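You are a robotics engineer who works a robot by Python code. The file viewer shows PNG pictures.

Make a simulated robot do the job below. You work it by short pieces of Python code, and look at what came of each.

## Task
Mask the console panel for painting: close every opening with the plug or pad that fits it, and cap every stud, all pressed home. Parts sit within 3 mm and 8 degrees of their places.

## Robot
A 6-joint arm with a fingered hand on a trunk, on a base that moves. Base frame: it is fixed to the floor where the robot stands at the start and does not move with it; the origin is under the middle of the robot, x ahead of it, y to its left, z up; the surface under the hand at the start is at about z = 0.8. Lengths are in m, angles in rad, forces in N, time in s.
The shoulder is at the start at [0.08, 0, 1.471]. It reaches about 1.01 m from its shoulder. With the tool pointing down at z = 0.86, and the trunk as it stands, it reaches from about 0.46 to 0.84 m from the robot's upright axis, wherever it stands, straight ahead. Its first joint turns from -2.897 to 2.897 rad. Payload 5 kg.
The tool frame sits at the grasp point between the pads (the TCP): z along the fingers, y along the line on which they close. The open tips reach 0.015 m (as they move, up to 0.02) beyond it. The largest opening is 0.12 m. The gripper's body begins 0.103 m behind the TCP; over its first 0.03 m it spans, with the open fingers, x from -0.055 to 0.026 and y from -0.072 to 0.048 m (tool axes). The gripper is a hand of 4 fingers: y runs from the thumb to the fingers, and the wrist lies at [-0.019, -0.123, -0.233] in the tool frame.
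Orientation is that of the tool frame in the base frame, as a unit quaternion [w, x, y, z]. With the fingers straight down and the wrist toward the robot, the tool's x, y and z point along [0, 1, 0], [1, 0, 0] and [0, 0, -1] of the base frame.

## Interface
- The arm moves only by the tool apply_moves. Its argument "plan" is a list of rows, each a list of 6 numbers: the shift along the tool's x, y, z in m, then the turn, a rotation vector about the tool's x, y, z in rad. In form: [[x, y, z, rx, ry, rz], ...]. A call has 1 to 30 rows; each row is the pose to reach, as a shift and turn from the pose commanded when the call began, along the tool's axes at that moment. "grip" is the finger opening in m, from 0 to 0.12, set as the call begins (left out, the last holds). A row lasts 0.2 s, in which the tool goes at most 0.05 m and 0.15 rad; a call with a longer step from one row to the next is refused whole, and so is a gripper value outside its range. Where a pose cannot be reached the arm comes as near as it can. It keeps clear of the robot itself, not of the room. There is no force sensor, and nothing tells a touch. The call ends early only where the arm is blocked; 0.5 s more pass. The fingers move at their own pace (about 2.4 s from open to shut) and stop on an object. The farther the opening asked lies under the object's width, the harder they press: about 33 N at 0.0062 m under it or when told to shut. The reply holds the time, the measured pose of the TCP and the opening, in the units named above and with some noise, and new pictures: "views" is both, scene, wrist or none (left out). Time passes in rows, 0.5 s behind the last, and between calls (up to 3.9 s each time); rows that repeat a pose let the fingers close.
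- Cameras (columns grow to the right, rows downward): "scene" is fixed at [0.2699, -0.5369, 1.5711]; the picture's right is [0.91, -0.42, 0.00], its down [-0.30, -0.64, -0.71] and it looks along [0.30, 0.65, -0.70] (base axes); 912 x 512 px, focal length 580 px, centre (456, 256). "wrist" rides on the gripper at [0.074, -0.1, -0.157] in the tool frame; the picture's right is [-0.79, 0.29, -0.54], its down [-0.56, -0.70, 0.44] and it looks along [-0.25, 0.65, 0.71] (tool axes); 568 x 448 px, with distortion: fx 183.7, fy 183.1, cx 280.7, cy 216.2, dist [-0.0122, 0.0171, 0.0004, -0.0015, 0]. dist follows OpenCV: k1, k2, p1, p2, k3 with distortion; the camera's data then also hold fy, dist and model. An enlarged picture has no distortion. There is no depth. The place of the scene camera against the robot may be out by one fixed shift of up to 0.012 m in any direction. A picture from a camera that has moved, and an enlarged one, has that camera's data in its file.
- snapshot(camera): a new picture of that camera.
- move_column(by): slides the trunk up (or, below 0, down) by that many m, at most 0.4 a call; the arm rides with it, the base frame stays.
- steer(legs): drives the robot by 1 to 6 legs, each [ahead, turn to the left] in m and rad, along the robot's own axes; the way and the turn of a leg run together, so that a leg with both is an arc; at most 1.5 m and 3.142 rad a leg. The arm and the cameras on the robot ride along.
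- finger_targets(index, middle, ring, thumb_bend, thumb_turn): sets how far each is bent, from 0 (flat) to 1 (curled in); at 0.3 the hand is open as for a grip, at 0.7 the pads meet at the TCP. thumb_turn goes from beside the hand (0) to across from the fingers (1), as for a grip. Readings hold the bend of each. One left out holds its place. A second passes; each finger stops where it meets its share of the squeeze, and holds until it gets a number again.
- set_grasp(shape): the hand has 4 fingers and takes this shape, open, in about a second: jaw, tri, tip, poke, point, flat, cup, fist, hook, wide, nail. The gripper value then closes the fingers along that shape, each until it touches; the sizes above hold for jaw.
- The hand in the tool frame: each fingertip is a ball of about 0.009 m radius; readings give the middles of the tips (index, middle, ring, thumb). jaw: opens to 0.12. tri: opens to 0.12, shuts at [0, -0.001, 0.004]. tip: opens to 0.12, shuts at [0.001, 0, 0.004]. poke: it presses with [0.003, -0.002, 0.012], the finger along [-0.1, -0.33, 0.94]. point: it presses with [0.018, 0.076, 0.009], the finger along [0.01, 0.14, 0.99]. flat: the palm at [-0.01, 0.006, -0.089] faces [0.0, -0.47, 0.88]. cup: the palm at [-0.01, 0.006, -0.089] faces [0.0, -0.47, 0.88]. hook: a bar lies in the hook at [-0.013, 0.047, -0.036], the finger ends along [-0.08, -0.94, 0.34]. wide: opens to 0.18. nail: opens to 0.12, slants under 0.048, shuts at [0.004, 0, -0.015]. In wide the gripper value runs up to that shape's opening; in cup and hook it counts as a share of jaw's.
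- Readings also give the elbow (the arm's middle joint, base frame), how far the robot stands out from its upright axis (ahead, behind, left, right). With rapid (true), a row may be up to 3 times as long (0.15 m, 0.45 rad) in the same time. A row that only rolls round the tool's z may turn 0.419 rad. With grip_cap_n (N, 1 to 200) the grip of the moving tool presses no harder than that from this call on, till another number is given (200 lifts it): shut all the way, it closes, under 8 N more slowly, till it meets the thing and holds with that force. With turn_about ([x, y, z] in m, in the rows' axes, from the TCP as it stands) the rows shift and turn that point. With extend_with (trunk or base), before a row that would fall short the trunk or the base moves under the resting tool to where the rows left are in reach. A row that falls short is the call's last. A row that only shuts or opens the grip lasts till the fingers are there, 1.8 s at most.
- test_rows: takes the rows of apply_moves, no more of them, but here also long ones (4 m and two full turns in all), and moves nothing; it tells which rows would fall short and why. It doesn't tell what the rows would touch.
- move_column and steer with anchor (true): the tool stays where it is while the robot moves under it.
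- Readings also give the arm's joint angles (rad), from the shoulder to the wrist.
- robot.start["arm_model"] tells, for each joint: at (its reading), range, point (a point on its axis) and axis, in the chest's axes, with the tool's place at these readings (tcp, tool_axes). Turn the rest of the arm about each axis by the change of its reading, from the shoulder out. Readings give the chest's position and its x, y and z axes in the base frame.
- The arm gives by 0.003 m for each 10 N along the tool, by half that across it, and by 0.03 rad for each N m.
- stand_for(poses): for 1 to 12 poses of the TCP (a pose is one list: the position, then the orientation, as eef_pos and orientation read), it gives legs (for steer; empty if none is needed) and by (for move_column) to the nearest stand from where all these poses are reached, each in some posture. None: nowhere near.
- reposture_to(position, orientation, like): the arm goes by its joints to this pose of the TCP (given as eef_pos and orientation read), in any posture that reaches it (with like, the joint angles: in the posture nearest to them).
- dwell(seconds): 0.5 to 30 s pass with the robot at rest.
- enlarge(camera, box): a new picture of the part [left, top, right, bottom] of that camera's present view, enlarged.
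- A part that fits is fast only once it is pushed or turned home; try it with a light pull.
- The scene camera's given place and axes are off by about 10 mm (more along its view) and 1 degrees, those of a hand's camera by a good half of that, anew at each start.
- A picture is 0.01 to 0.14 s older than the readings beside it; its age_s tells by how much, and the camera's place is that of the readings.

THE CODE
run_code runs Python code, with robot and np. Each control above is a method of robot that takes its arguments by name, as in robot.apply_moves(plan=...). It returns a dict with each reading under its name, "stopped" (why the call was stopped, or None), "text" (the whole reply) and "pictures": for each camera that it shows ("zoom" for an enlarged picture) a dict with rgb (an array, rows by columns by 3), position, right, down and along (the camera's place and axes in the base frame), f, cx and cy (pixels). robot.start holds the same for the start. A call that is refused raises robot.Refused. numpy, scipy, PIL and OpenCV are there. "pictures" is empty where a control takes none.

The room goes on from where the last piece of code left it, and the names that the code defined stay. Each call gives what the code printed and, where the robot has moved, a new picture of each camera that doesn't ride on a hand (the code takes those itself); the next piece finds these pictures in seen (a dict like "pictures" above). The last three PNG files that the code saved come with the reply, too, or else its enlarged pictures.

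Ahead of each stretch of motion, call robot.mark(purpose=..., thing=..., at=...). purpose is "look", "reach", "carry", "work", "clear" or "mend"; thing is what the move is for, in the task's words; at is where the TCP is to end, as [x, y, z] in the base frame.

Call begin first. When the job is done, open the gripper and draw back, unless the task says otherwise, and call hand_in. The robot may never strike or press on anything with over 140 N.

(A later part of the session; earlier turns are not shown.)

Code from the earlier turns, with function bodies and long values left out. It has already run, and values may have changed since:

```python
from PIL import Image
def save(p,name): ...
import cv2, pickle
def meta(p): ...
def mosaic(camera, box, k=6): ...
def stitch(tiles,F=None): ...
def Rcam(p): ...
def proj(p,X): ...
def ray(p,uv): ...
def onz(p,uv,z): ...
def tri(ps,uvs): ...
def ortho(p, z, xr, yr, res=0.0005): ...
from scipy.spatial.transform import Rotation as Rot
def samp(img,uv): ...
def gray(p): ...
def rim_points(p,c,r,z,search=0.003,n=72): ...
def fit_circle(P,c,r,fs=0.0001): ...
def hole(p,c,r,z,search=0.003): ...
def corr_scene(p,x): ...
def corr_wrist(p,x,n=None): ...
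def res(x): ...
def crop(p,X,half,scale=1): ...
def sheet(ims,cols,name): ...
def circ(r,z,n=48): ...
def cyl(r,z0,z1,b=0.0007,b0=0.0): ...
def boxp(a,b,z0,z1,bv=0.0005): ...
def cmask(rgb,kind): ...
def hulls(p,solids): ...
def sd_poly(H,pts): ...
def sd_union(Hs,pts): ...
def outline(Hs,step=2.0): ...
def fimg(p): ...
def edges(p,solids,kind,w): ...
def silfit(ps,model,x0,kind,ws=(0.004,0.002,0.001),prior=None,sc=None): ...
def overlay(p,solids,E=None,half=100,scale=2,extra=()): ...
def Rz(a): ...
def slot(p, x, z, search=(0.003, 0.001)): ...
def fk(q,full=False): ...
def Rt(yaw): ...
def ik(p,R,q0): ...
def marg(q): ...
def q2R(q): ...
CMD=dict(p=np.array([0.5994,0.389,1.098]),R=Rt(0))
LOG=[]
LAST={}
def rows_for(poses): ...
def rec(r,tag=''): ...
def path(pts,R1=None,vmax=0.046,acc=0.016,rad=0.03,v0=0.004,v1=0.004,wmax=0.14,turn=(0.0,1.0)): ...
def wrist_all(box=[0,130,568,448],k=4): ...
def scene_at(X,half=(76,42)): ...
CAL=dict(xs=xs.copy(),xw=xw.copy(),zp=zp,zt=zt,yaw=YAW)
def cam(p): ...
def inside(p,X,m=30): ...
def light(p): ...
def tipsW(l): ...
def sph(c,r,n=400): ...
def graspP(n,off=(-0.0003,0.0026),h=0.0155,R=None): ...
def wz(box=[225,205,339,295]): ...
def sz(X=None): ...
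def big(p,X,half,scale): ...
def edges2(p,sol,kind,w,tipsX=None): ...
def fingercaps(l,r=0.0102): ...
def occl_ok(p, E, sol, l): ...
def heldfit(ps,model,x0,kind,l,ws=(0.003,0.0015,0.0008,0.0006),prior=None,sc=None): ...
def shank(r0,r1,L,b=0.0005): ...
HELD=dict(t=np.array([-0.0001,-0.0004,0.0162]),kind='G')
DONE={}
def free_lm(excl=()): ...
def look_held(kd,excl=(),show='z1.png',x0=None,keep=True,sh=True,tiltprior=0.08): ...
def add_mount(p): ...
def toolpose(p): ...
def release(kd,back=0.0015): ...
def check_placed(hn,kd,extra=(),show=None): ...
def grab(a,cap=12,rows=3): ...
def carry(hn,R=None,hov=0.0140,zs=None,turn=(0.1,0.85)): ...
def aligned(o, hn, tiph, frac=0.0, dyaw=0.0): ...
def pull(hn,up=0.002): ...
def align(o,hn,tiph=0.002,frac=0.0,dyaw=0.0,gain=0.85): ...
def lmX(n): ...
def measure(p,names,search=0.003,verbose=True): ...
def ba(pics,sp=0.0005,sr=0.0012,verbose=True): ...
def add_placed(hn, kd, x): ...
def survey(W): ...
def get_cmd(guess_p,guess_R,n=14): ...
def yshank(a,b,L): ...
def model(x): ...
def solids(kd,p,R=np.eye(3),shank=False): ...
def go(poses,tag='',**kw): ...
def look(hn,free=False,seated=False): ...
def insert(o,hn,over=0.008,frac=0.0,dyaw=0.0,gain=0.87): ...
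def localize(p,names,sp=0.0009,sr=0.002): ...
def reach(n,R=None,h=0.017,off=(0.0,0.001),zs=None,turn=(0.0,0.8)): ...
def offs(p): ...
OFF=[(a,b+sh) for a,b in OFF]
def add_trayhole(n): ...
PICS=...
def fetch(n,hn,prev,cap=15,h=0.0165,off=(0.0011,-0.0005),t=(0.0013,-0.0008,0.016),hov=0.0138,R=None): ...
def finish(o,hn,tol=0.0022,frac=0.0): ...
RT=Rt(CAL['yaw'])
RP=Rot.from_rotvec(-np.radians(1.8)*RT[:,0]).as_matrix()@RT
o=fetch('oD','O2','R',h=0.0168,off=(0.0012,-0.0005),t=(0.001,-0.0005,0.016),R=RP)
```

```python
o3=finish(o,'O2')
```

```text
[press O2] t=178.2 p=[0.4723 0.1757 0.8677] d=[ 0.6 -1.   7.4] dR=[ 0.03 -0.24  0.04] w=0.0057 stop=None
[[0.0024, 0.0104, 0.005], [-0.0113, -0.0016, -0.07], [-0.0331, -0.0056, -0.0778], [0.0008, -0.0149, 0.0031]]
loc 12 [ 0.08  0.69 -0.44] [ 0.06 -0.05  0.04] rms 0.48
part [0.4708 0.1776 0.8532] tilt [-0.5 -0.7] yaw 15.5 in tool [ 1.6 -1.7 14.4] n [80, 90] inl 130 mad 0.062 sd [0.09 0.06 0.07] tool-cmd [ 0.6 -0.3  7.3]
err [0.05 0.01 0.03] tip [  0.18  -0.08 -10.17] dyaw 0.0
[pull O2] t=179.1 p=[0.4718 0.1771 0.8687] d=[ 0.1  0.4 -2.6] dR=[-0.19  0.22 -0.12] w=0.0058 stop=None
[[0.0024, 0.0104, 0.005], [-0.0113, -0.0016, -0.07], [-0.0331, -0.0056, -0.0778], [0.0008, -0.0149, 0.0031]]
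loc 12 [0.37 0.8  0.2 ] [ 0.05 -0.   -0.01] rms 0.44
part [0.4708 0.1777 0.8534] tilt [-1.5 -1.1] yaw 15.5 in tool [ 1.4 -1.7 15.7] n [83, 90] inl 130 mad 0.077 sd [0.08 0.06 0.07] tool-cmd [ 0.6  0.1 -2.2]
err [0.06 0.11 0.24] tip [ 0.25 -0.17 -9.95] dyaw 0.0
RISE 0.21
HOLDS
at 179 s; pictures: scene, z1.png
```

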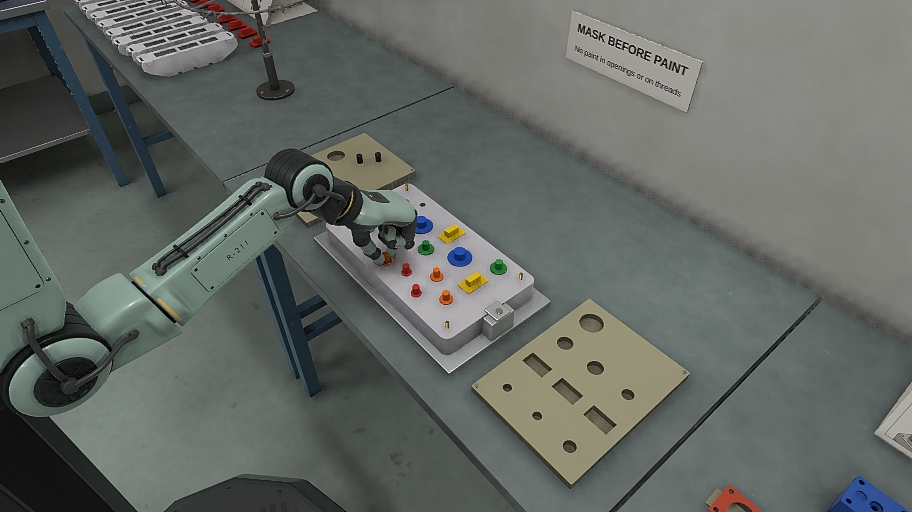

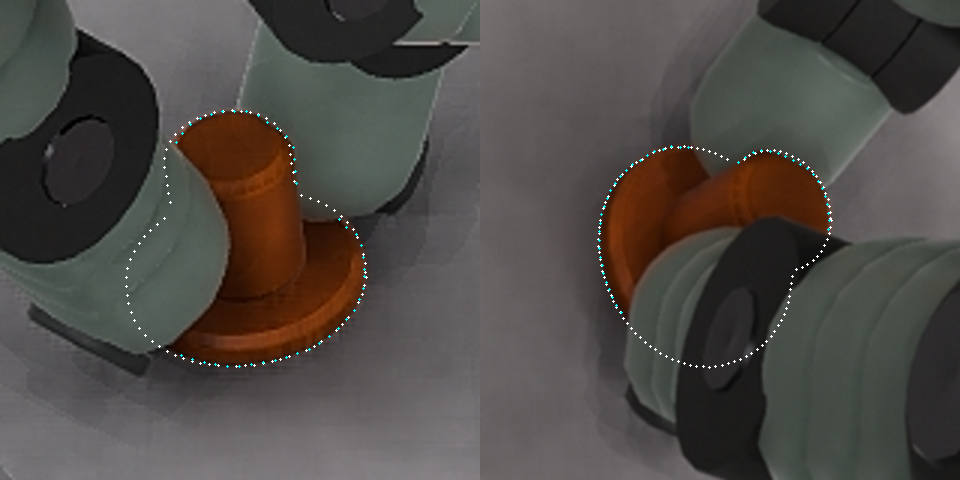

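```python
o=fetch('rD','R1','O',h=0.017,off=(0.0016,-0.0008),t=(0.0015,-0.001,0.016),R=RP)
```

```text
[clear] t=181.5 p=[0.4716 0.1775 0.8938] d=[-0.1  0.8  0.5] dR=[-0.08 -0.01 -0.05] w=0.0234 stop=None
[reach rD] t=184.6 p=[0.4307 0.5639 0.8336] d=[-1.6 -0.2  0.3] dR=[-0.05 -0.25 -0.12] w=0.0264 stop=None
loc 7 [-0.7  -0.02 -1.04] [-0.05  0.05 -0.04] rms 0.99
tool-cmd [-0.2 -1.3  0.6] part in tool [ 3.5  0.1 18.6] tips [[0.0012, 0.0222, 0.0053], [-0.011, -0.004, -0.0563], [-0.0325, -0.0072, -0.0663], [-0.0002, -0.0239, 0.0038]]
[close rD] t=185.9 p=[0.4331 0.5663 0.8304] d=[ 0.3  0.1 -1.3] dR=[-0.05 -0.25 -0.12] w=0.0086 stop=None
[[0.0021, 0.0116, 0.0054], [-0.0113, -0.005, -0.0586], [-0.0342, -0.0084, -0.0688], [0.0001, -0.0133, 0.0028]]
[hover R1] t=189.2 p=[0.4513 0.224  0.8833] d=[-0.8  0.7  0.2] dR=[-0.24 -0.03  0.04] w=0.0083 stop=None
[[0.0021, 0.0116, 0.0054], [-0.011, -0.0017, -0.0686], [-0.0335, -0.0062, -0.078], [0.0001, -0.0133, 0.0028]]
loc 9 [-0.71 -0.69 -1.5 ] [-0.04 -0.17 -0.09] rms 0.65
part [0.4515 0.2241 0.8689] tilt [ 0.3 -1.3] yaw 15.5 in tool [ 0.4 -0.3 14.9] n [86, 86] inl 136 mad 0.087 sd [0.06 0.05 0.08] tool-cmd [-0.7  0.5  0.7]
err [-0.06 -0.03 15.74] tip [0.17 0.03 5.54] dyaw 0.0
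at 189 s; pictures: scene, z2.png, z1.png
```

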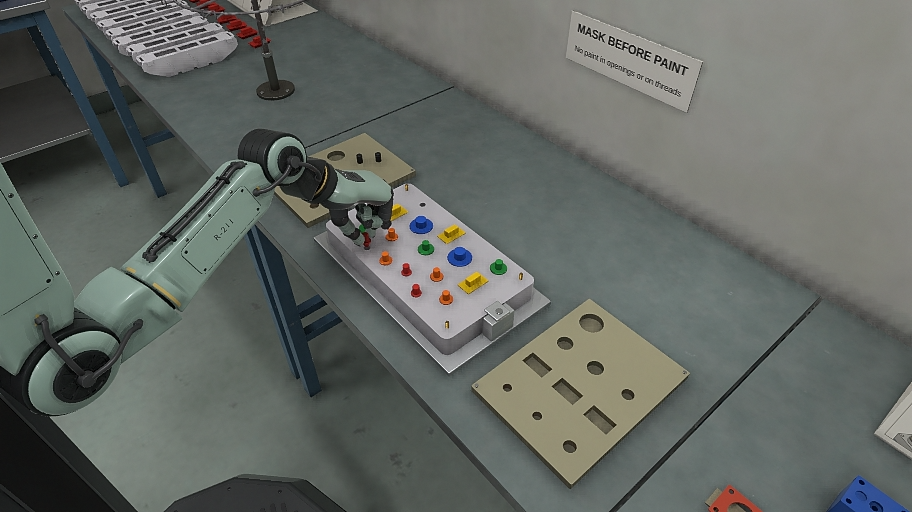

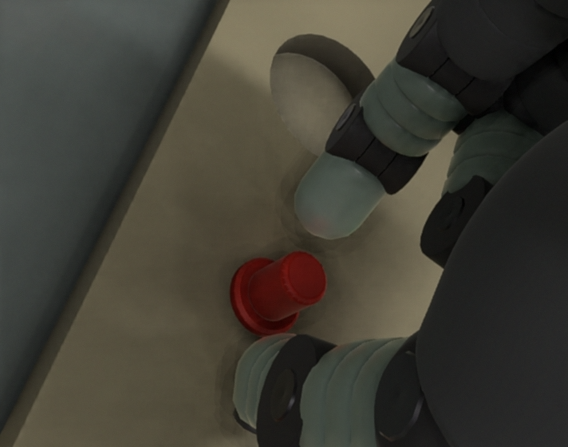

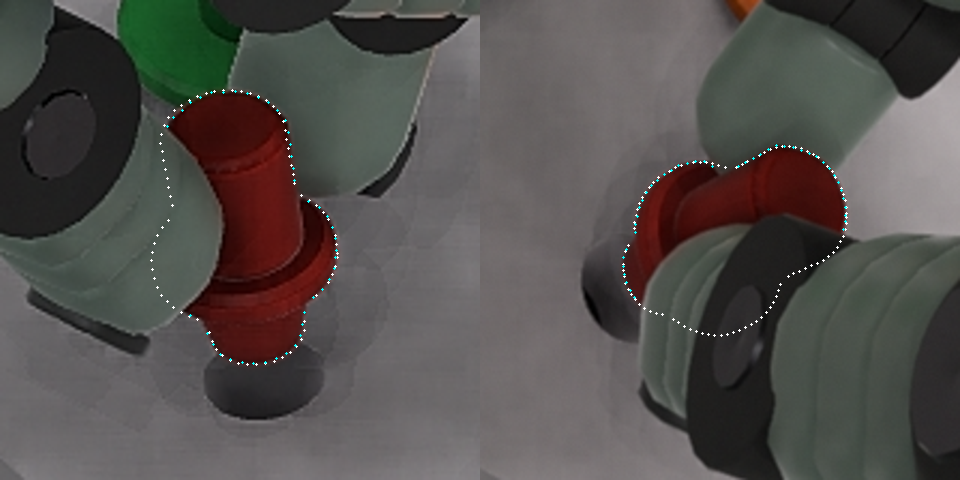

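```python
o3=finish(o,'R1')
if 'R1' in DONE: o=fetch('rC','R4','R',h=0.0173,off=(0.0014,-0.0008),t=(0.001,-0.0007,0.016),R=RP)
```

```text
[press R1] t=190.8 p=[0.4518 0.2237 0.8676] d=[-0.1  0.5  8.3] dR=[ 0.21 -0.38  0.2 ] w=0.0084 stop=None
[[0.0021, 0.0116, 0.0054], [-0.011, -0.0017, -0.0686], [-0.0325, -0.0045, -0.0783], [0.0, -0.0121, 0.0034]]
loc 7 [-0.03  0.68  0.35] [ 0.01 -0.04 -0.04] rms 0.5
part [0.4516 0.2242 0.8534] tilt [-0.6 -0.6] yaw 15.5 in tool [ 0.6 -0.5 14. ] n [78, 81] inl 125 mad 0.082 sd [0.09 0.07 0.07] tool-cmd [-0.2  0.4  8.1]
err [0.04 0.06 0.23] tip [ 0.14 -0.05 -9.97] dyaw 0.0
[pull R1] t=191.6 p=[0.4506 0.2229 0.8683] d=[-1.3 -0.3 -2. ] dR=[-0.15 -0.1  -0.05] w=0.0079 stop=None
[[0.0021, 0.0116, 0.0054], [-0.011, -0.0017, -0.0686], [-0.0325, -0.0045, -0.0783], [0.0, -0.0121, 0.0034]]
loc 6 [-0.39 -0.2   0.48] [ 0.   -0.11  0.03] rms 0.33
part [0.4516 0.224  0.8534] tilt [ 0.9 -1.3] yaw 15.5 in tool [ 0.9 -0.1 14.9] n [77, 82] inl 114 mad 0.073 sd [0.08 0.06 0.07] tool-cmd [-0.5 -0.2 -2. ]
err [ 0.04 -0.18  0.21] tip [ 0.26 -0.01 -9.98] dyaw 0.0
RISE -0.02
HOLDS
[clear] t=193.9 p=[0.4516 0.2237 0.893 ] d=[-0.3  0.5  0.7] dR=[-0.13 -0.26  0.04] w=0.0259 stop=None
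[reach rC] t=196.4 p=[0.464  0.4463 0.8323] d=[-0.9  0.9 -0.9] dR=[ 0.09 -0.07  0.2 ] w=0.0295 stop=None
loc 10 [0.19 0.89 1.05] [ 0.02  0.17 -0.14] rms 0.55
tool-cmd [-0.   0.2  0.2] part in tool [ 1.2  0.1 18.2] tips [[0.0013, 0.0221, 0.0043], [-0.0119, -0.0041, -0.0564], [-0.033, -0.0073, -0.0664], [0.0004, -0.024, 0.0027]]
[close rC] t=197.6 p=[0.465  0.4469 0.8323] d=[-0.8  1.4 -0.1] dR=[0.16 0.02 0.2 ] w=0.0118 stop=None
[[0.0019, 0.0156, 0.0056], [-0.0119, -0.0041, -0.0564], [-0.033, -0.0073, -0.0664], [-0.0004, -0.013, 0.0034]]
[hover R4] t=200.1 p=[0.5883 0.2939 0.8829] d=[-0.2 -0.4 -0.4] dR=[-0.17  0.06  0.04] w=0.011 stop=None
[[0.0023, 0.0126, 0.0039], [-0.0123, -0.0033, -0.0686], [-0.0332, -0.0051, -0.0776], [-0.0007, -0.0121, 0.0028]]
loc 9 [-0.48 -0.09 -0.02] [-0.03  0.04  0.03] rms 0.29
part [0.5904 0.2956 0.8672] tilt [-1.4  1.2] yaw 15.4 in tool [ 1.3  1.1 15.9] n [78, 85] inl 128 mad 0.057 sd [0.05 0.04 0.06] tool-cmd [ 0.7 -0.3 -0.3]
err [ 2.77  0.53 14.02] tip [2.57 0.29 3.82] dyaw 0.0
at 200 s; pictures: scene, z2.png, z1.png
```

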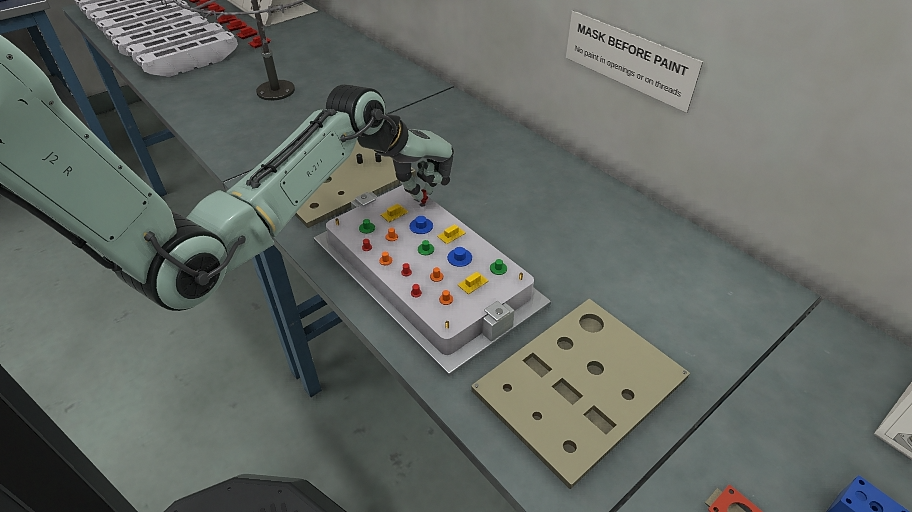

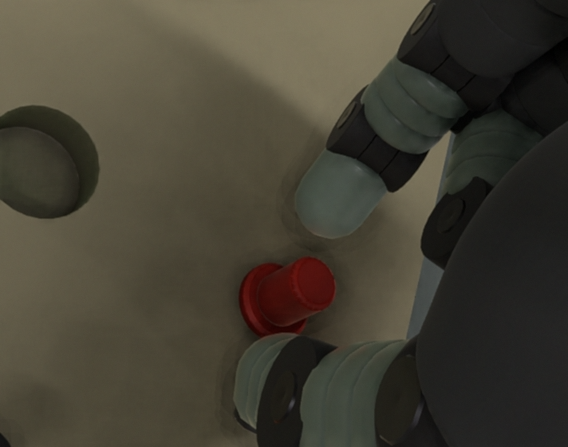

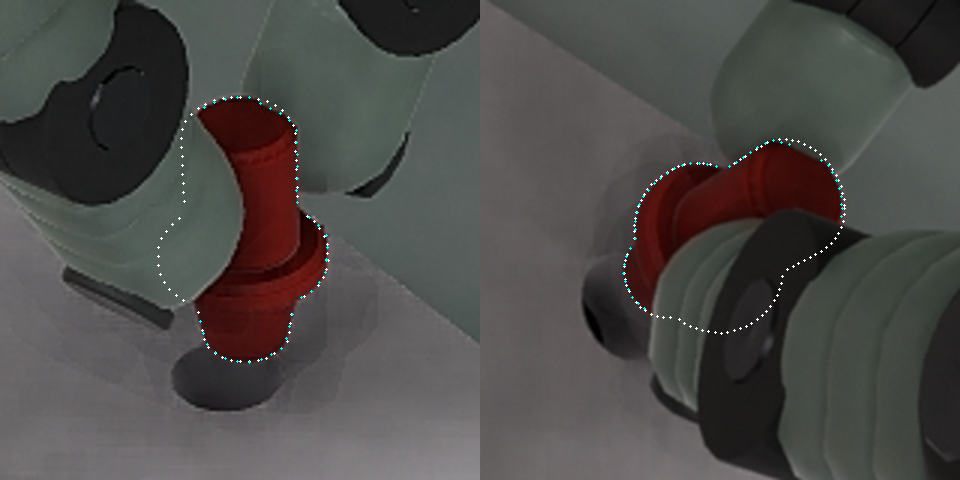

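```python
o3=finish(o,'R4')
```

```text
[align R4] t=200.6 p=[0.5863 0.294  0.8813] d=[ 0.  -0.  -0.7] dR=[-0.08 -0.01 -0.12] w=0.0111 stop=None
loc 9 [ 0.56  0.82 -0.17] [-0.08  0.05 -0.02] rms 0.35
part [0.5879 0.296  0.8655] tilt [-1.2  1.4] yaw 15.4 in tool [ 1.6  1.1 15.9] n [78, 86] inl 128 mad 0.071 sd [0.05 0.05 0.07] tool-cmd [ 0.5 -0.  -0.6]
err [ 0.28  0.88 12.34] tip [0.02 0.65 2.15] dyaw 0.0
[press R4] t=202.3 p=[0.5864 0.2946 0.8686] d=[0.1 1.1 6.9] dR=[ 0.17 -0.06 -0.12] w=0.0125 stop=None
[[0.0023, 0.0126, 0.0039], [-0.011, -0.0034, -0.0702], [-0.0332, -0.0051, -0.0776], [0.0009, -0.0122, 0.0028]]
loc 8 [ 1.04  0.25 -0.42] [-0.05 -0.    0.01] rms 0.27
part [0.5878 0.2953 0.8535] tilt [-3.   1.1] yaw 15.4 in tool [ 1.1  0.6 14.6] n [68, 86] inl 123 mad 0.072 sd [0.09 0.07 0.06] tool-cmd [0.8 0.5 6.4]
err [0.22 0.25 0.33] tip [ 0.02 -0.3  -9.86] dyaw 0.0
[pull R4] t=203.2 p=[0.5861 0.2931 0.8702] d=[-0.2 -0.4 -2.5] dR=[-0.1   0.15 -0.12] w=0.0118 stop=None
[[0.0023, 0.0126, 0.0039], [-0.011, -0.0034, -0.0702], [-0.0332, -0.0051, -0.0776], [0.0009, -0.0122, 0.0028]]
loc 9 [-0.54  0.5  -0.5 ] [-0.01  0.1   0.02] rms 0.35
part [0.5877 0.2951 0.8537] tilt [-1.6 -0.3] yaw 15.4 in tool [ 1.4  1.1 16.5] n [69, 78] inl 123 mad 0.081 sd [0.08 0.07 0.07] tool-cmd [ 0.3 -0.1 -2.5]
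err [0.12 0.06 0.52] tip [ 0.18 -0.23 -9.67] dyaw 0.0
RISE 0.2
HOLDS
at 203 s; pictures: scene, z1.png
```

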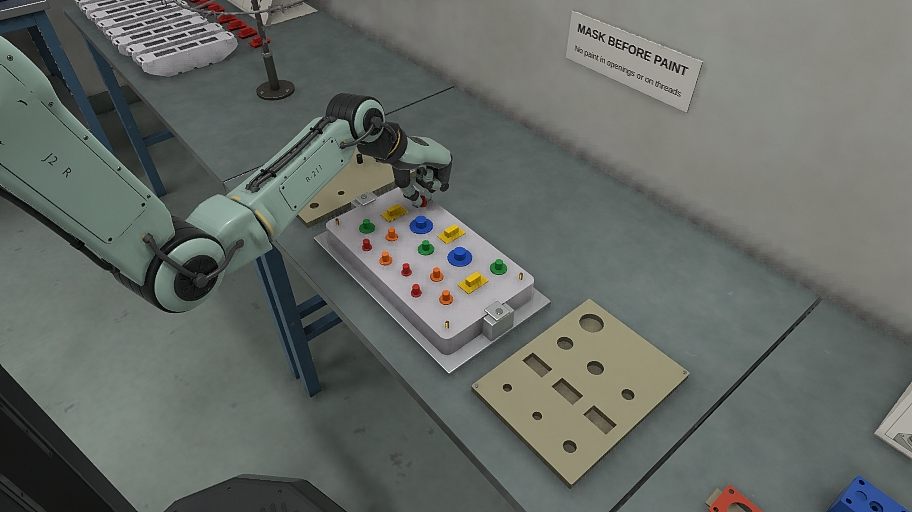

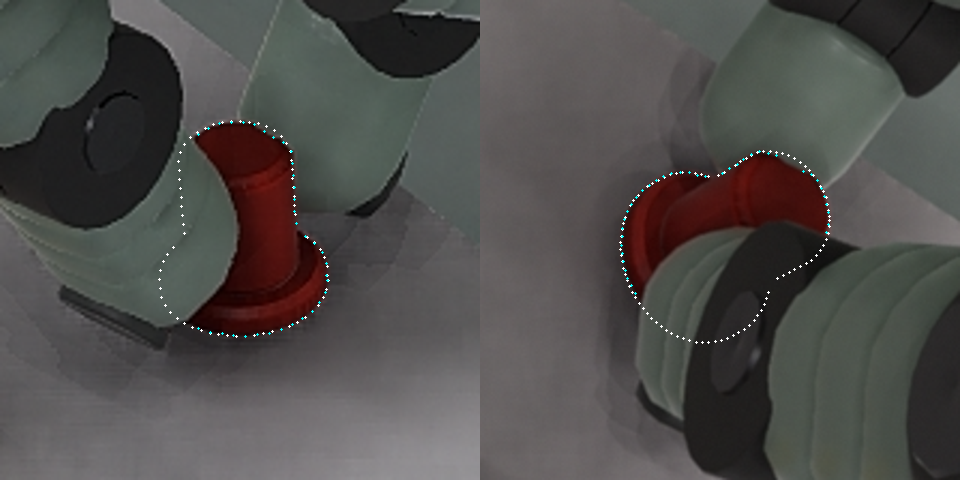

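```python
release('R',back=0.002); a_=reach('kD',h=0.0178,off=(0.0012,-0.0005),zs=0.918); save(wz(),'z1.png'); save(sz(),'z2.png'); print(list(a_['W']['obs']),a_['corr'])
```

```text
[clear] t=205.4 p=[0.5871 0.2925 0.8951] d=[ 0.8 -1.   0.4] dR=[0.08 0.01 0.04] w=0.0229 stop=None
[reach kD] t=207.8 p=[0.5743 0.5234 0.8342] d=[-0.2  1.   0.7] dR=[-0.12 -0.34 -0.21] w=0.0259 stop=None
loc 3 [-0.71  0.57  0.16] [0.   0.04 0.02] rms 0.41
tool-cmd [-0.5  0.6  0.4] part in tool [ 0.7 -0.  18.6] tips [[0.0015, 0.0234, 0.0049], [-0.0111, -0.0043, -0.0555], [-0.0337, -0.0082, -0.0661], [0.0002, -0.0246, 0.0038]]
['S2', 'tbB', 'trD'] [ 0.0007 -0.0005 -0.0008]
at 208 s; pictures: scene, z1.png, z2.png
```

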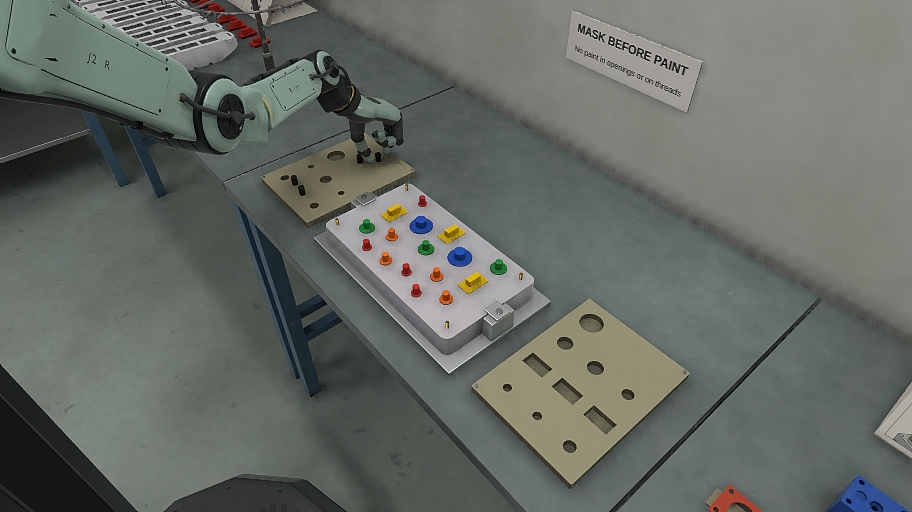

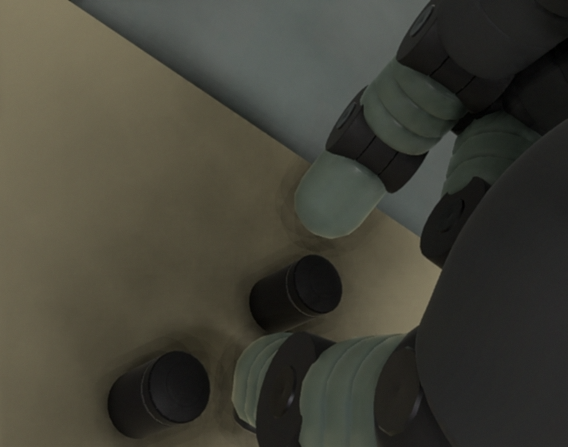

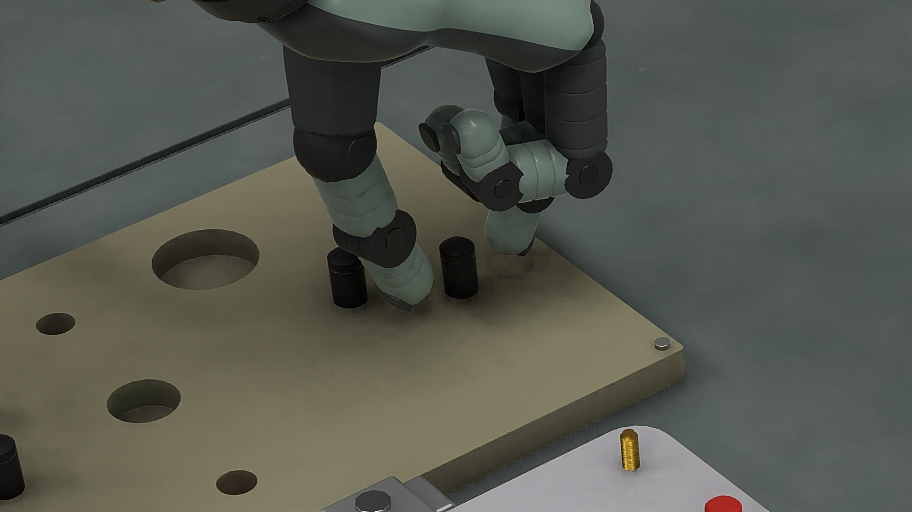

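```python
_cm=cmask
KT=[46]
def cmask(rgb,kind):
    if kind=='K':
        rgb=rgb.astype(np.float32); mx=rgb.max(-1); return (mx<KT[0])&((mx-rgb.min(-1))<9)
    return _cm(rgb,kind)
w=wz(); w['nz']=a_['W']['nz']; fimg(w); print([w['rgb'][y,x].tolist() for x,y in[(270,300),(320,280),(240,290),(330,200),(260,380)]])
X=lmX('kD'); xy,i=silfit([cam(w)],lambda x:solids('K',np.r_[x,X[2]]),X[:2],'K',ws=(0.002,0.001,0.001)); print((xy-X[:2])*1000,i['n'],i['mad'])
if i['n'][0]>60 and np.abs(xy-X[:2]).max()<0.0015: a_['corr'][:2]+=xy-X[:2]
grab(a_,15,rows=4); save(wz(),'z2.png')
HELD['t']=np.array([0.0012,-0.0005,0.0168]); o=carry('S2',RP,hov=0.019); survey(o['W'])
```

```text
[[14, 13, 10], [15, 13, 14], [50, 46, 35], [71, 80, 71], [65, 71, 59]]
[-0.2159 -0.0119] [134] 0.09828151015509262
[close kD] t=209.0 p=[0.5755 0.5225 0.8343] d=[0.6 0.6 1.6] dR=[-0.12 -0.34 -0.21] w=0.009 stop=None
[[0.002, 0.0144, 0.005], [-0.0108, -0.004, -0.0579], [-0.0332, -0.0076, -0.0679], [0.0003, -0.0117, 0.0024]]
[hover S2] t=211.3 p=[0.5768 0.3471 0.8907] d=[ 0.2 -1.8  1.6] dR=[-0.17  0.06 -0.12] w=0.0077 stop=None
[[0.0018, 0.0132, 0.0043], [-0.0107, -0.0029, -0.0697], [-0.033, -0.0044, -0.0785], [0.0003, -0.0117, 0.0024]]
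loc 7 [0.31 1.51 0.71] [-0.02  0.04  0.03] rms 0.3
part [0.5782 0.3493 0.8745] tilt [-0.9  3.3] yaw 15.3 in tool [ 0.9  0.6 15.5] n [67, 93] inl 125 mad 0.08 sd [0.09 0.07 0.09] tool-cmd [ 0.8 -0.7  0.8]
err [ 1.63 -0.81 21.33] tip [ 1.63 -0.81 21.33] dyaw 0.0
at 211 s; pictures: scene, z2.png, z1.png
```

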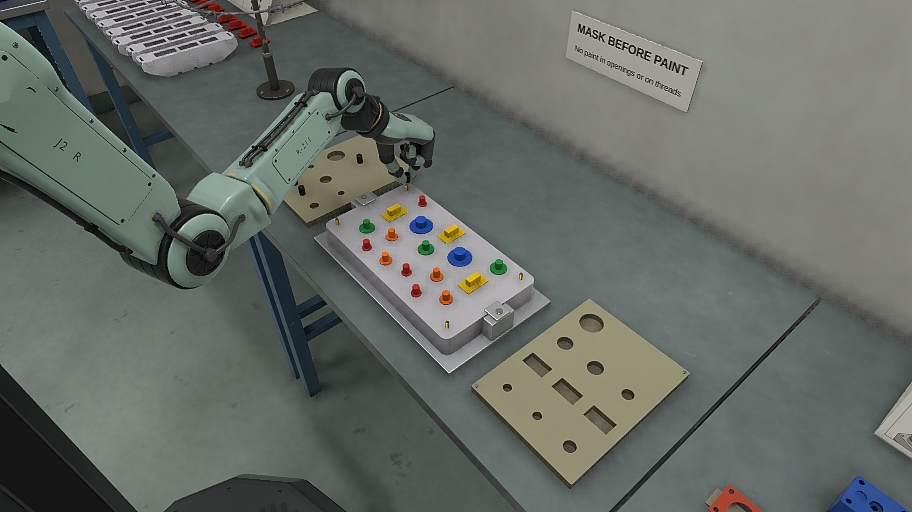

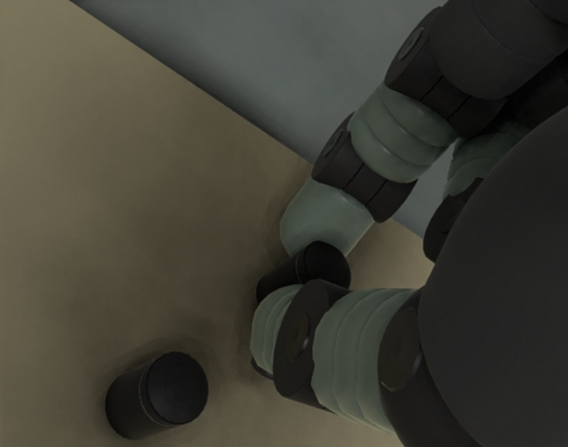

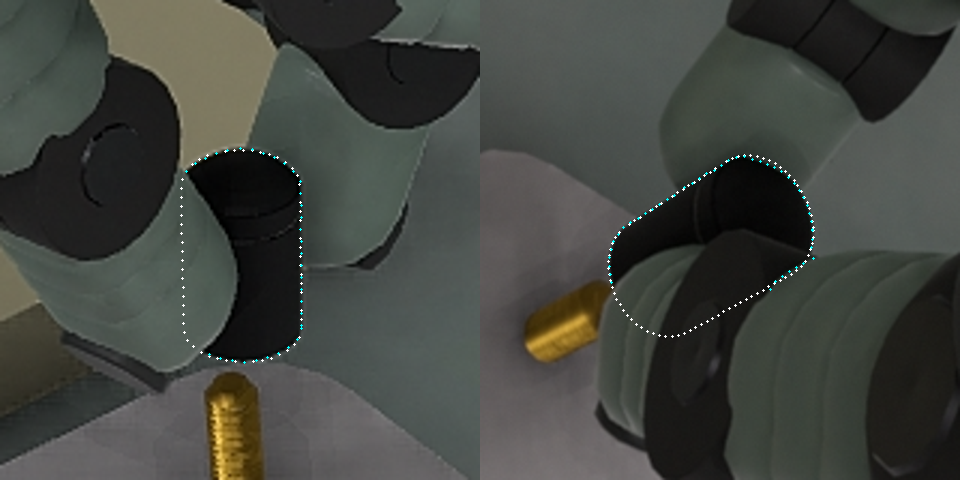

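```python
o=align(o,'S2',0.0165,0.8); OFF.pop()
```

```text
[align S2] t=212.0 p=[0.5753 0.3496 0.8849] d=[0.7 0.1 0.6] dR=[-0.29 -0.13 -0.13] w=0.0077 stop=None
loc 6 [1.49 0.4  0.66] [-0.06 -0.02  0.08] rms 0.3
part [0.5759 0.3501 0.8699] tilt [-0.3  0.5] yaw 15.3 in tool [ 0.9  0.6 15.5] n [68, 94] inl 123 mad 0.078 sd [0.1  0.07 0.08] tool-cmd [-0.3 -0.6  1. ]
err [-0.65 -0.01 16.71] tip [-0.65 -0.01 16.71] dyaw 0.0
at 212 s; pictures: scene, z1.png
```

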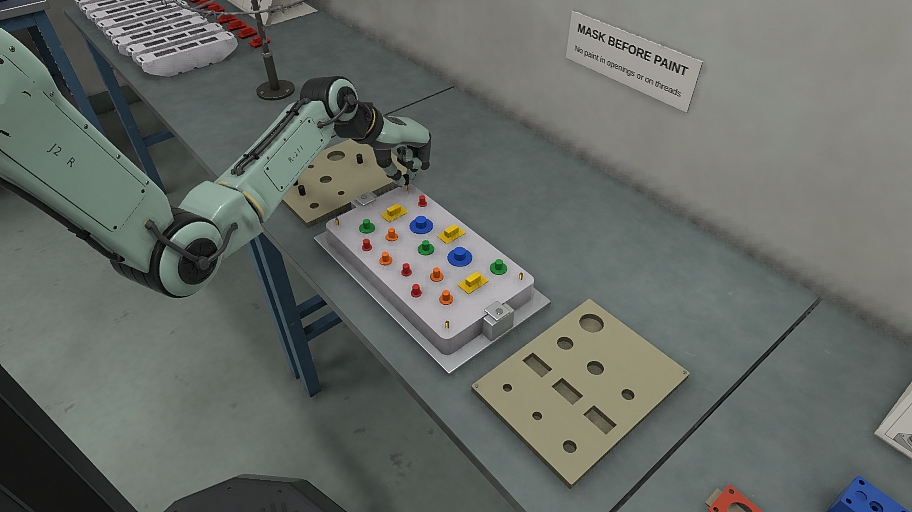

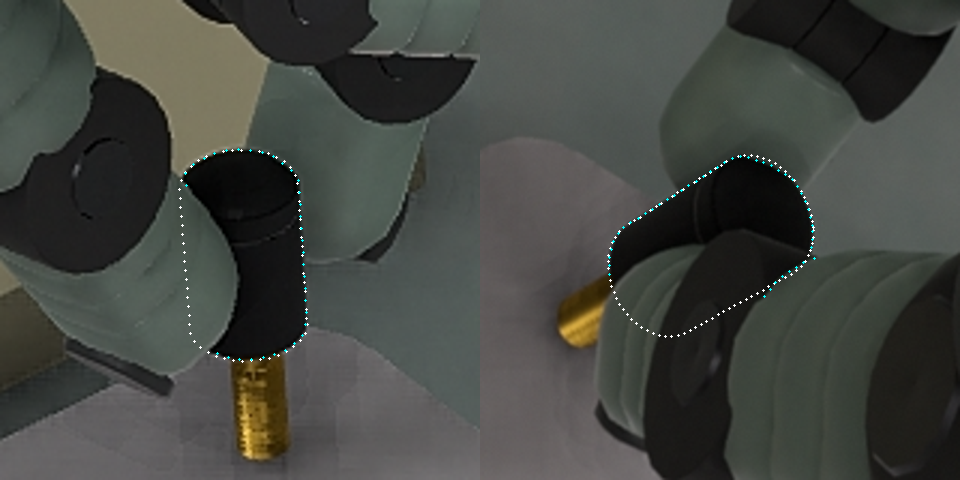

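```python
def cap_on(o,hn,over=0.007):
    h=o['tip'][2]; p1,R1=aligned(o,hn,h); p1=CMD['p']+(p1-CMD['p'])*[.9,.9,1]; HELD['seat']=p1-[0,0,h]; gap=h-0.014
    robot.mark(purpose='work',thing='stud cap',at=(o['tp']-[0,0,h]).tolist())
    go([(p1-[0,0,d],R1) for d in (max(gap-0.002,0)*0.6,max(gap-0.0008,0),gap+0.002,gap+0.006)],'start '+hn)
    HELD['t']=o['t']; o1=look(hn)
    if abs(o1['err'][2]-0.008)>0.002: print('CAP DID NOT SLIDE ON'); return o1
    p0=CMD['p'].copy(); tot=p0[2]-HELD['seat'][2]+over
    go([(p0-[0,0,d],R1) for d in np.linspace(0,tot,5)[1:]],'press '+hn); print(LAST['fingertips'])
    return look(hn,seated=True)
o2=cap_on(o,'S2')
```

```text
[start S2] t=213.1 p=[0.574  0.3495 0.8754] d=[-1.2  0.  -0.1] dR=[-0.22 -0.04 -0.13] w=0.0077 stop=None
loc 5 [ 0.63 -0.48 -0.16] [-0.08  0.   -0.04] rms 0.31
part [0.5761 0.3502 0.86  ] tilt [-0.7  0.1] yaw 15.3 in tool [ 0.7  0.7 15.5] n [68, 94] inl 121 mad 0.062 sd [0.09 0.06 0.07] tool-cmd [-0.7 -0.3 -0.2]
err [-0.46  0.1   6.83] tip [-0.46  0.1   6.83] dyaw 0.0
[press S2] t=214.1 p=[0.5752 0.3499 0.8676] d=[0.  0.4 7.1] dR=[ 0.07 -0.41 -0.03] w=0.0077 stop=None
[[0.0022, 0.0123, 0.0047], [-0.0107, -0.0029, -0.0697], [-0.033, -0.0044, -0.0785], [0.0003, -0.0117, 0.0024]]
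loc 5 [-0.13  0.53  0.47] [ 0.01  0.02 -0.02] rms 0.34
part [0.5769 0.3503 0.8543] tilt [-1.3 -0.1] yaw 15.3 in tool [ 0.3  0.4 14.4] n [51, 94] inl 118 mad 0.044 sd [0.13 0.08 0.06] tool-cmd [0.2 0.1 8.1]
err [0.34 0.16 1.12] tip [0.34 0.16 1.12] dyaw 0.0
at 214 s; pictures: scene, z1.png
```

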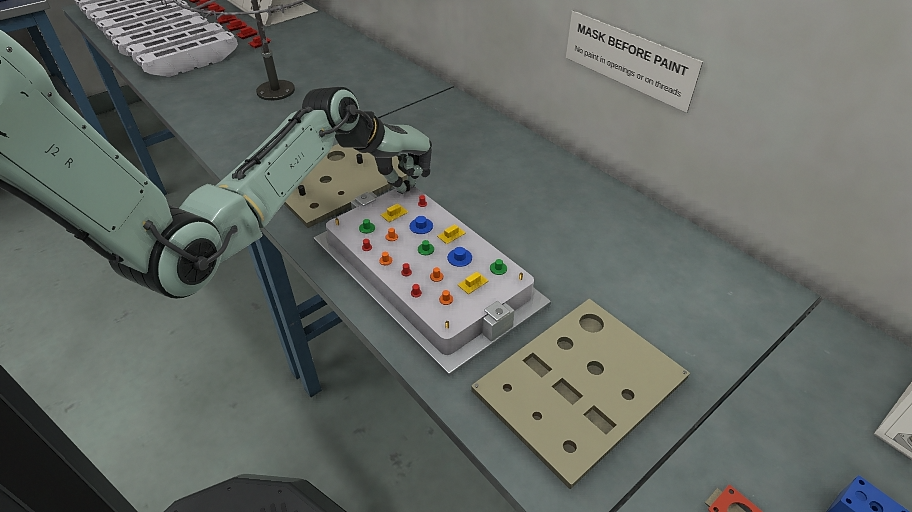

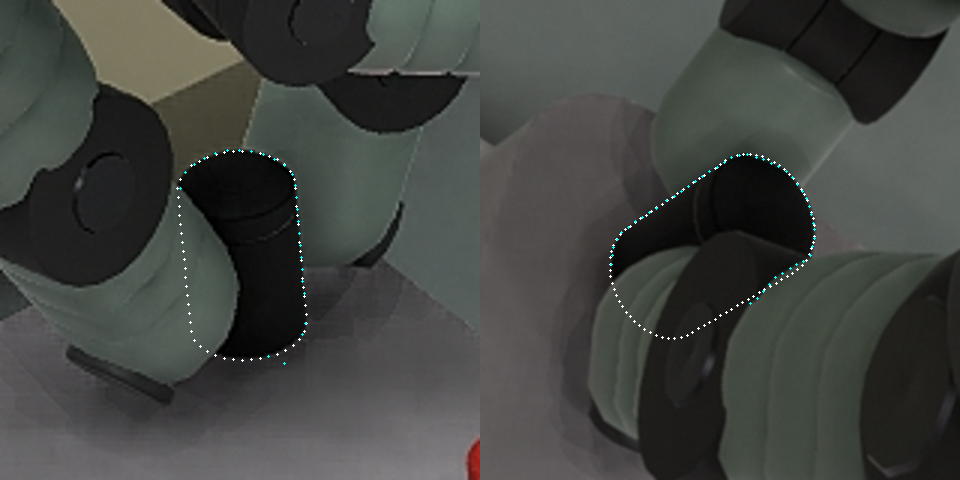

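```python
o3=pull('S2',0.004); print('RISE',(o3['err'][2]-o2['err'][2])*1000)
```

```text
[pull S2] t=215.2 p=[0.5746 0.3486 0.8712] d=[-0.6 -0.9 -0.3] dR=[-0.22 -0.05 -0.2 ] w=0.0077 stop=None
[[0.0022, 0.0123, 0.0047], [-0.0107, -0.0029, -0.0697], [-0.033, -0.0044, -0.0785], [0.0009, -0.0128, 0.003]]
loc 5 [-0.29  0.28 -0.29] [-0.05  0.02  0.03] rms 0.38
part [0.5769 0.3503 0.8558] tilt [-0.7  0. ] yaw 15.3 in tool [ 0.7  0.3 15.5] n [55, 97] inl 120 mad 0.044 sd [0.1  0.07 0.06] tool-cmd [ 0.4 -0.2 -0.3]
err [0.31 0.16 2.6 ] tip [0.31 0.16 2.6 ] dyaw 0.0
RISE 1.4754610352621933
at 215 s; pictures: scene, z1.png
```

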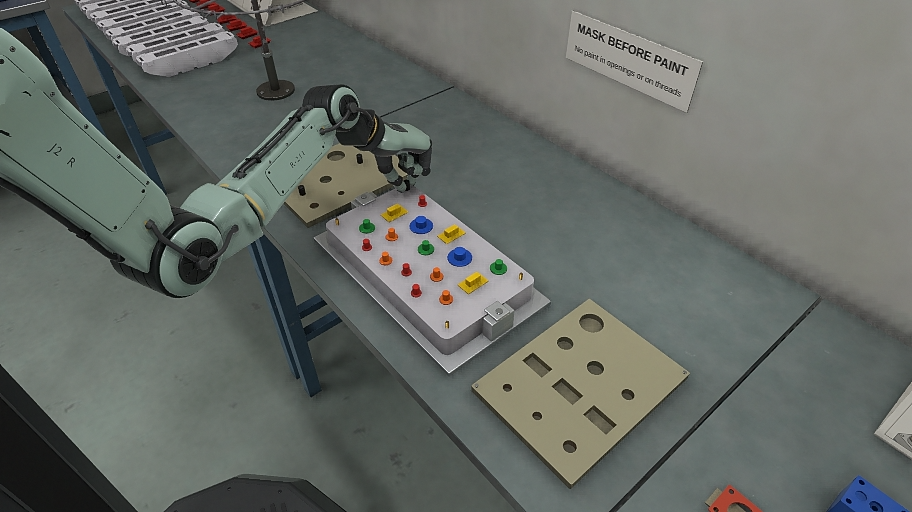

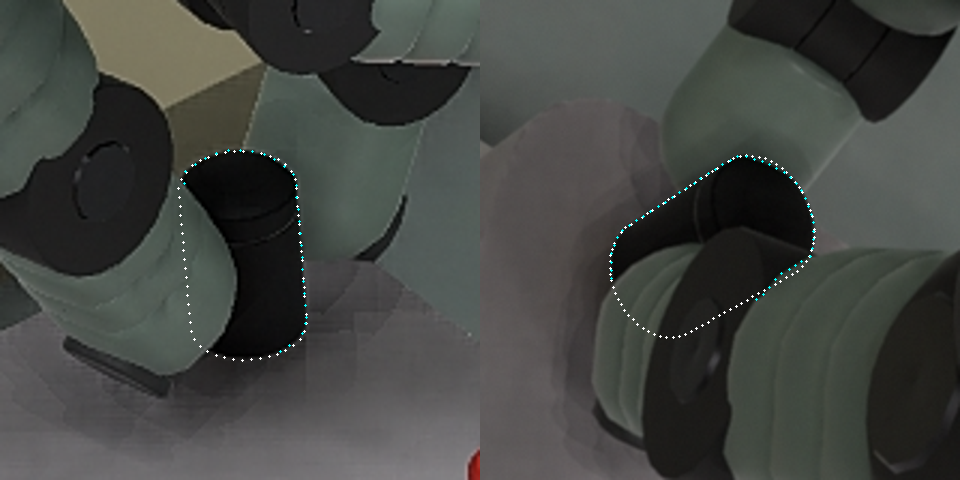

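```python
cs=[cam(o2['s']),cam(o2['w'])]; X=lmX('S2')
ims=[]
for c,hf in zip(cs,(80,112)):
    uv=proj(c,X+[0,0,0.008]); u,v=int(uv[0])-hf,int(uv[1])-hf; sc_=800/(2*hf)
    im=np.array(Image.fromarray((255*(c['rgb']/255.)**0.6).astype(np.uint8)).crop((u,v,u+2*hf,v+2*hf)).resize((800,800),Image.BICUBIC))
    for a in proj(c,circ(0.0064,0)+X): cv2.circle(im,tuple(np.round((a-[u,v])*sc_).astype(int).tolist()),1,(255,0,255),-1)
    ims.append(Image.fromarray(im)); print(u,v,sc_)
sheet(ims,2,'z1.png')
L=LOG[o2['W']['log']]; print((L['tips']@o2['tR'].T+o2['tp']-X)*1000, np.degrees(Rot.from_matrix(o2['tR']@RT.T).as_rotvec()))
```

```text
381 169 5.0
189 178 3.5714285714285716
[[ 10.4874   4.8922  11.797 ]
 [ -6.8699 -13.0494  84.6667]
 [ -3.1633 -35.1352  93.3592]
 [-12.2679  -3.2911  12.0522]] [ 1.167  -4.7384 -0.2071]
at 215 s; pictures: z1.png
```

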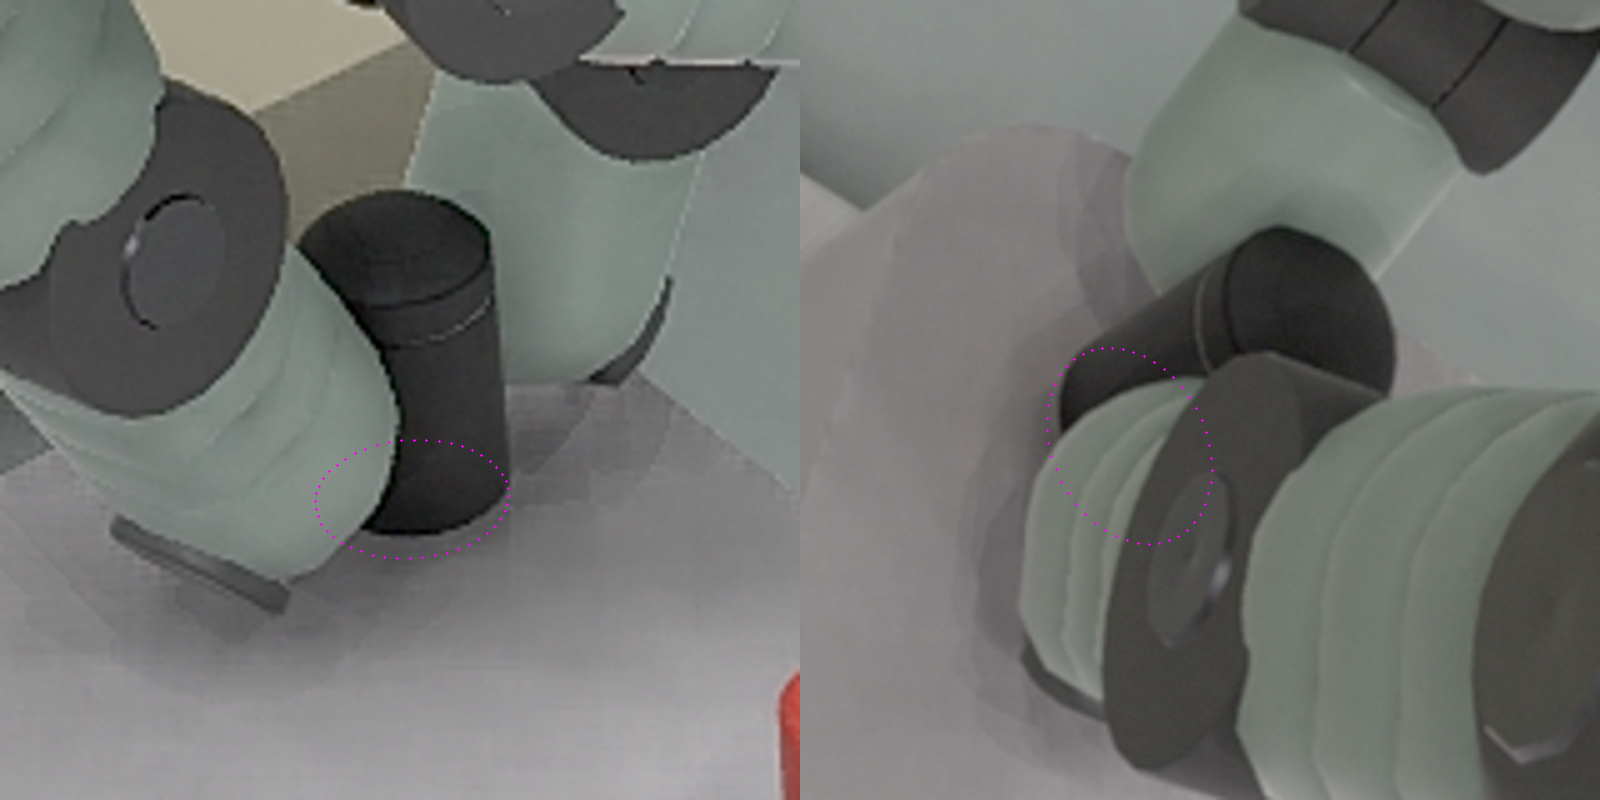

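```python
for a in (0.003,0.004,0.005,0.006):
    out=[]
    for c,uv,xx in [(cs[0],np.array([283,612])/5+[381,169],0.0003-a),(cs[1],np.array([222,660])/3.5714+[189,178],0.0003+a)]:
        d=ray(c,uv); ex=o2['tR'][:,0]; t=(xx-(c['position']-o2['tp'])@ex)/(d@ex); P=c['position']+t*d; out.append((((o2['tR'].T@(P-o2['tp']))*1000).round(1),round((P[2]-X[2])*1000,1)))
    print(a,out)
```

```text
0.003 [(array([ -2.7, -13. ,  15.6]), np.float64(-1.2)), (array([  3.3, -17.1,  14.1]), np.float64(-0.0))]
0.004 [(array([ -3.7, -13.6,  14.7]), np.float64(-0.3)), (array([  4.3, -18.1,  11.9]), np.float64(2.0))]
0.005 [(array([ -4.7, -14.2,  13.7]), np.float64(0.6)), (array([  5.3, -19.1,   9.7]), np.float64(4.1))]
0.006 [(array([ -5.7, -14.7,  12.7]), np.float64(1.5)), (array([  6.3, -20.1,   7.6]), np.float64(6.2))]
at 215 s; pictures: none, as the robot has not moved
```

```python
RK2=Rot.from_rotvec(-np.radians(2.5)*RT[:,0]).as_matrix()@RT
X=lmX('S2'); tgt=X+[0,0,0.0195]-RK2@np.array([0.001,0.0003,0]); p1=CMD['p']+(tgt-o3['tp'])
robot.mark(purpose='mend',thing='stud cap',at=tgt.tolist())
p0=CMD['p'].copy(); Ra=CMD['R']
go([(p0,Ra),((p0+p1)/2,Rot.from_matrix([Ra,RK2]).mean().as_matrix()),(p1,RK2)],'regrip S2',grip=0.019)
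o4=look('S2',seated=True)
```

```text
[regrip S2] t=217.1 p=[0.5754 0.3511 0.8726] d=[-0.8  1.8 -0.4] dR=[-0.11 -0.46 -0.13] w=0.0192 stop=None
loc 5 [0.18 0.03 0.59] [ 0.   -0.02 -0.11] rms 0.31
part [0.5768 0.3504 0.8547] tilt [-0.2 -0. ] yaw 15.3 in tool [ 0.6 -0.3 17.6] n [81, 97] inl 154 mad 0.05 sd [0.09 0.06 0.06] tool-cmd [ 0.2  0.3 -0.7]
err [0.25 0.22 1.52] tip [0.25 0.22 1.52] dyaw 0.0
at 217 s; pictures: scene, z1.png
```

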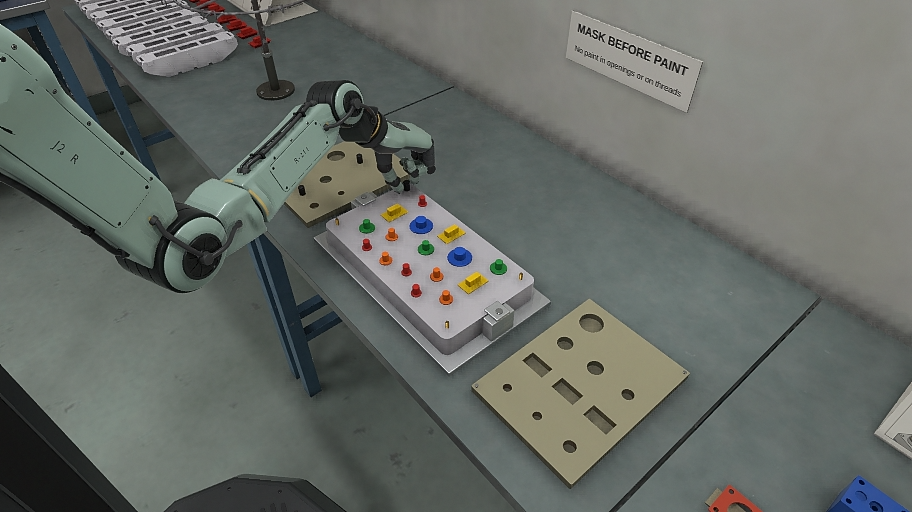

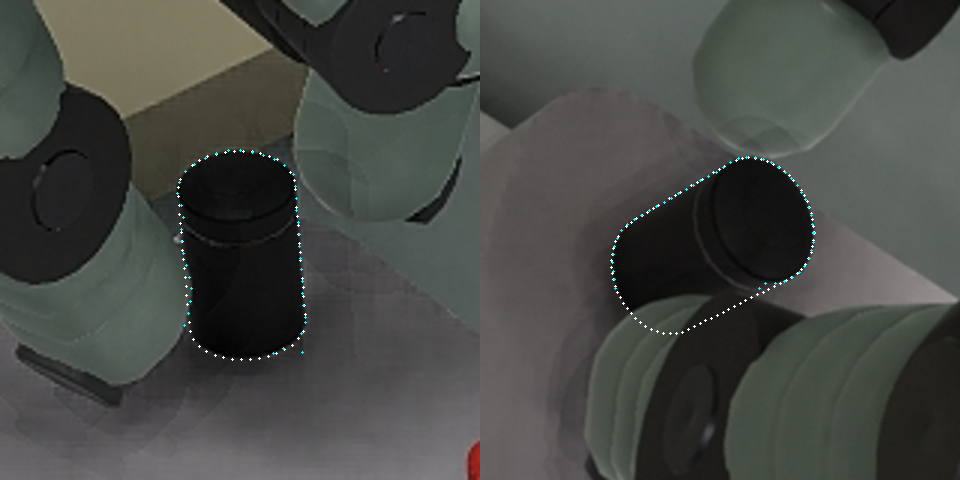

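```python
p1=CMD['p']+[0,0,0.0007]; R=CMD['R']
go([(p1,R)]*3,'close S2',grip=0.0,grip_cap_n=18); print(LAST['fingertips'])
robot.mark(purpose='work',thing='stud cap',at=(lmX('S2')+[0,0,0.0175]).tolist())
HELD['seat']=p1-[0,0,0.0015+0.001]
go([(p1-[0,0,d],R) for d in (0.003,0.007,0.0105)],'press S2'); print(LAST['fingertips'])
o2=look('S2',seated=True)
```

```text
[close S2] t=218.8 p=[0.5757 0.3488 0.8737] d=[-0.5 -0.5  0. ] dR=[-0.11 -0.46 -0.13] w=0.0082 stop=None
[[0.0048, 0.0113, 0.0046], [-0.0113, -0.0035, -0.0665], [-0.0334, -0.0074, -0.0742], [-0.002, -0.0113, 0.0034]]
[press S2] t=219.9 p=[0.5764 0.3488 0.8707] d=[ 0.2 -0.5  7.5] dR=[ 0.03 -0.28 -0.12] w=0.0082 stop=None
[[0.0055, 0.0106, 0.0056], [-0.0113, -0.0021, -0.0686], [-0.033, -0.0049, -0.0786], [-0.0011, -0.0122, 0.003]]
loc 5 [-0.06 -0.15 -0.39] [-0.01  0.02  0.05] rms 0.32
part [0.5765 0.3501 0.8535] tilt [-0.3  2.1] yaw 15.3 in tool [ 1.5  0.1 15.3] n [44, 72] inl 97 mad 0.055 sd [0.14 0.1  0.07] tool-cmd [ 0.  -0.8  5.5]
err [-0.05 -0.06  0.32] tip [-0.05 -0.06  0.32] dyaw 0.0
at 220 s; pictures: scene, z1.png
```

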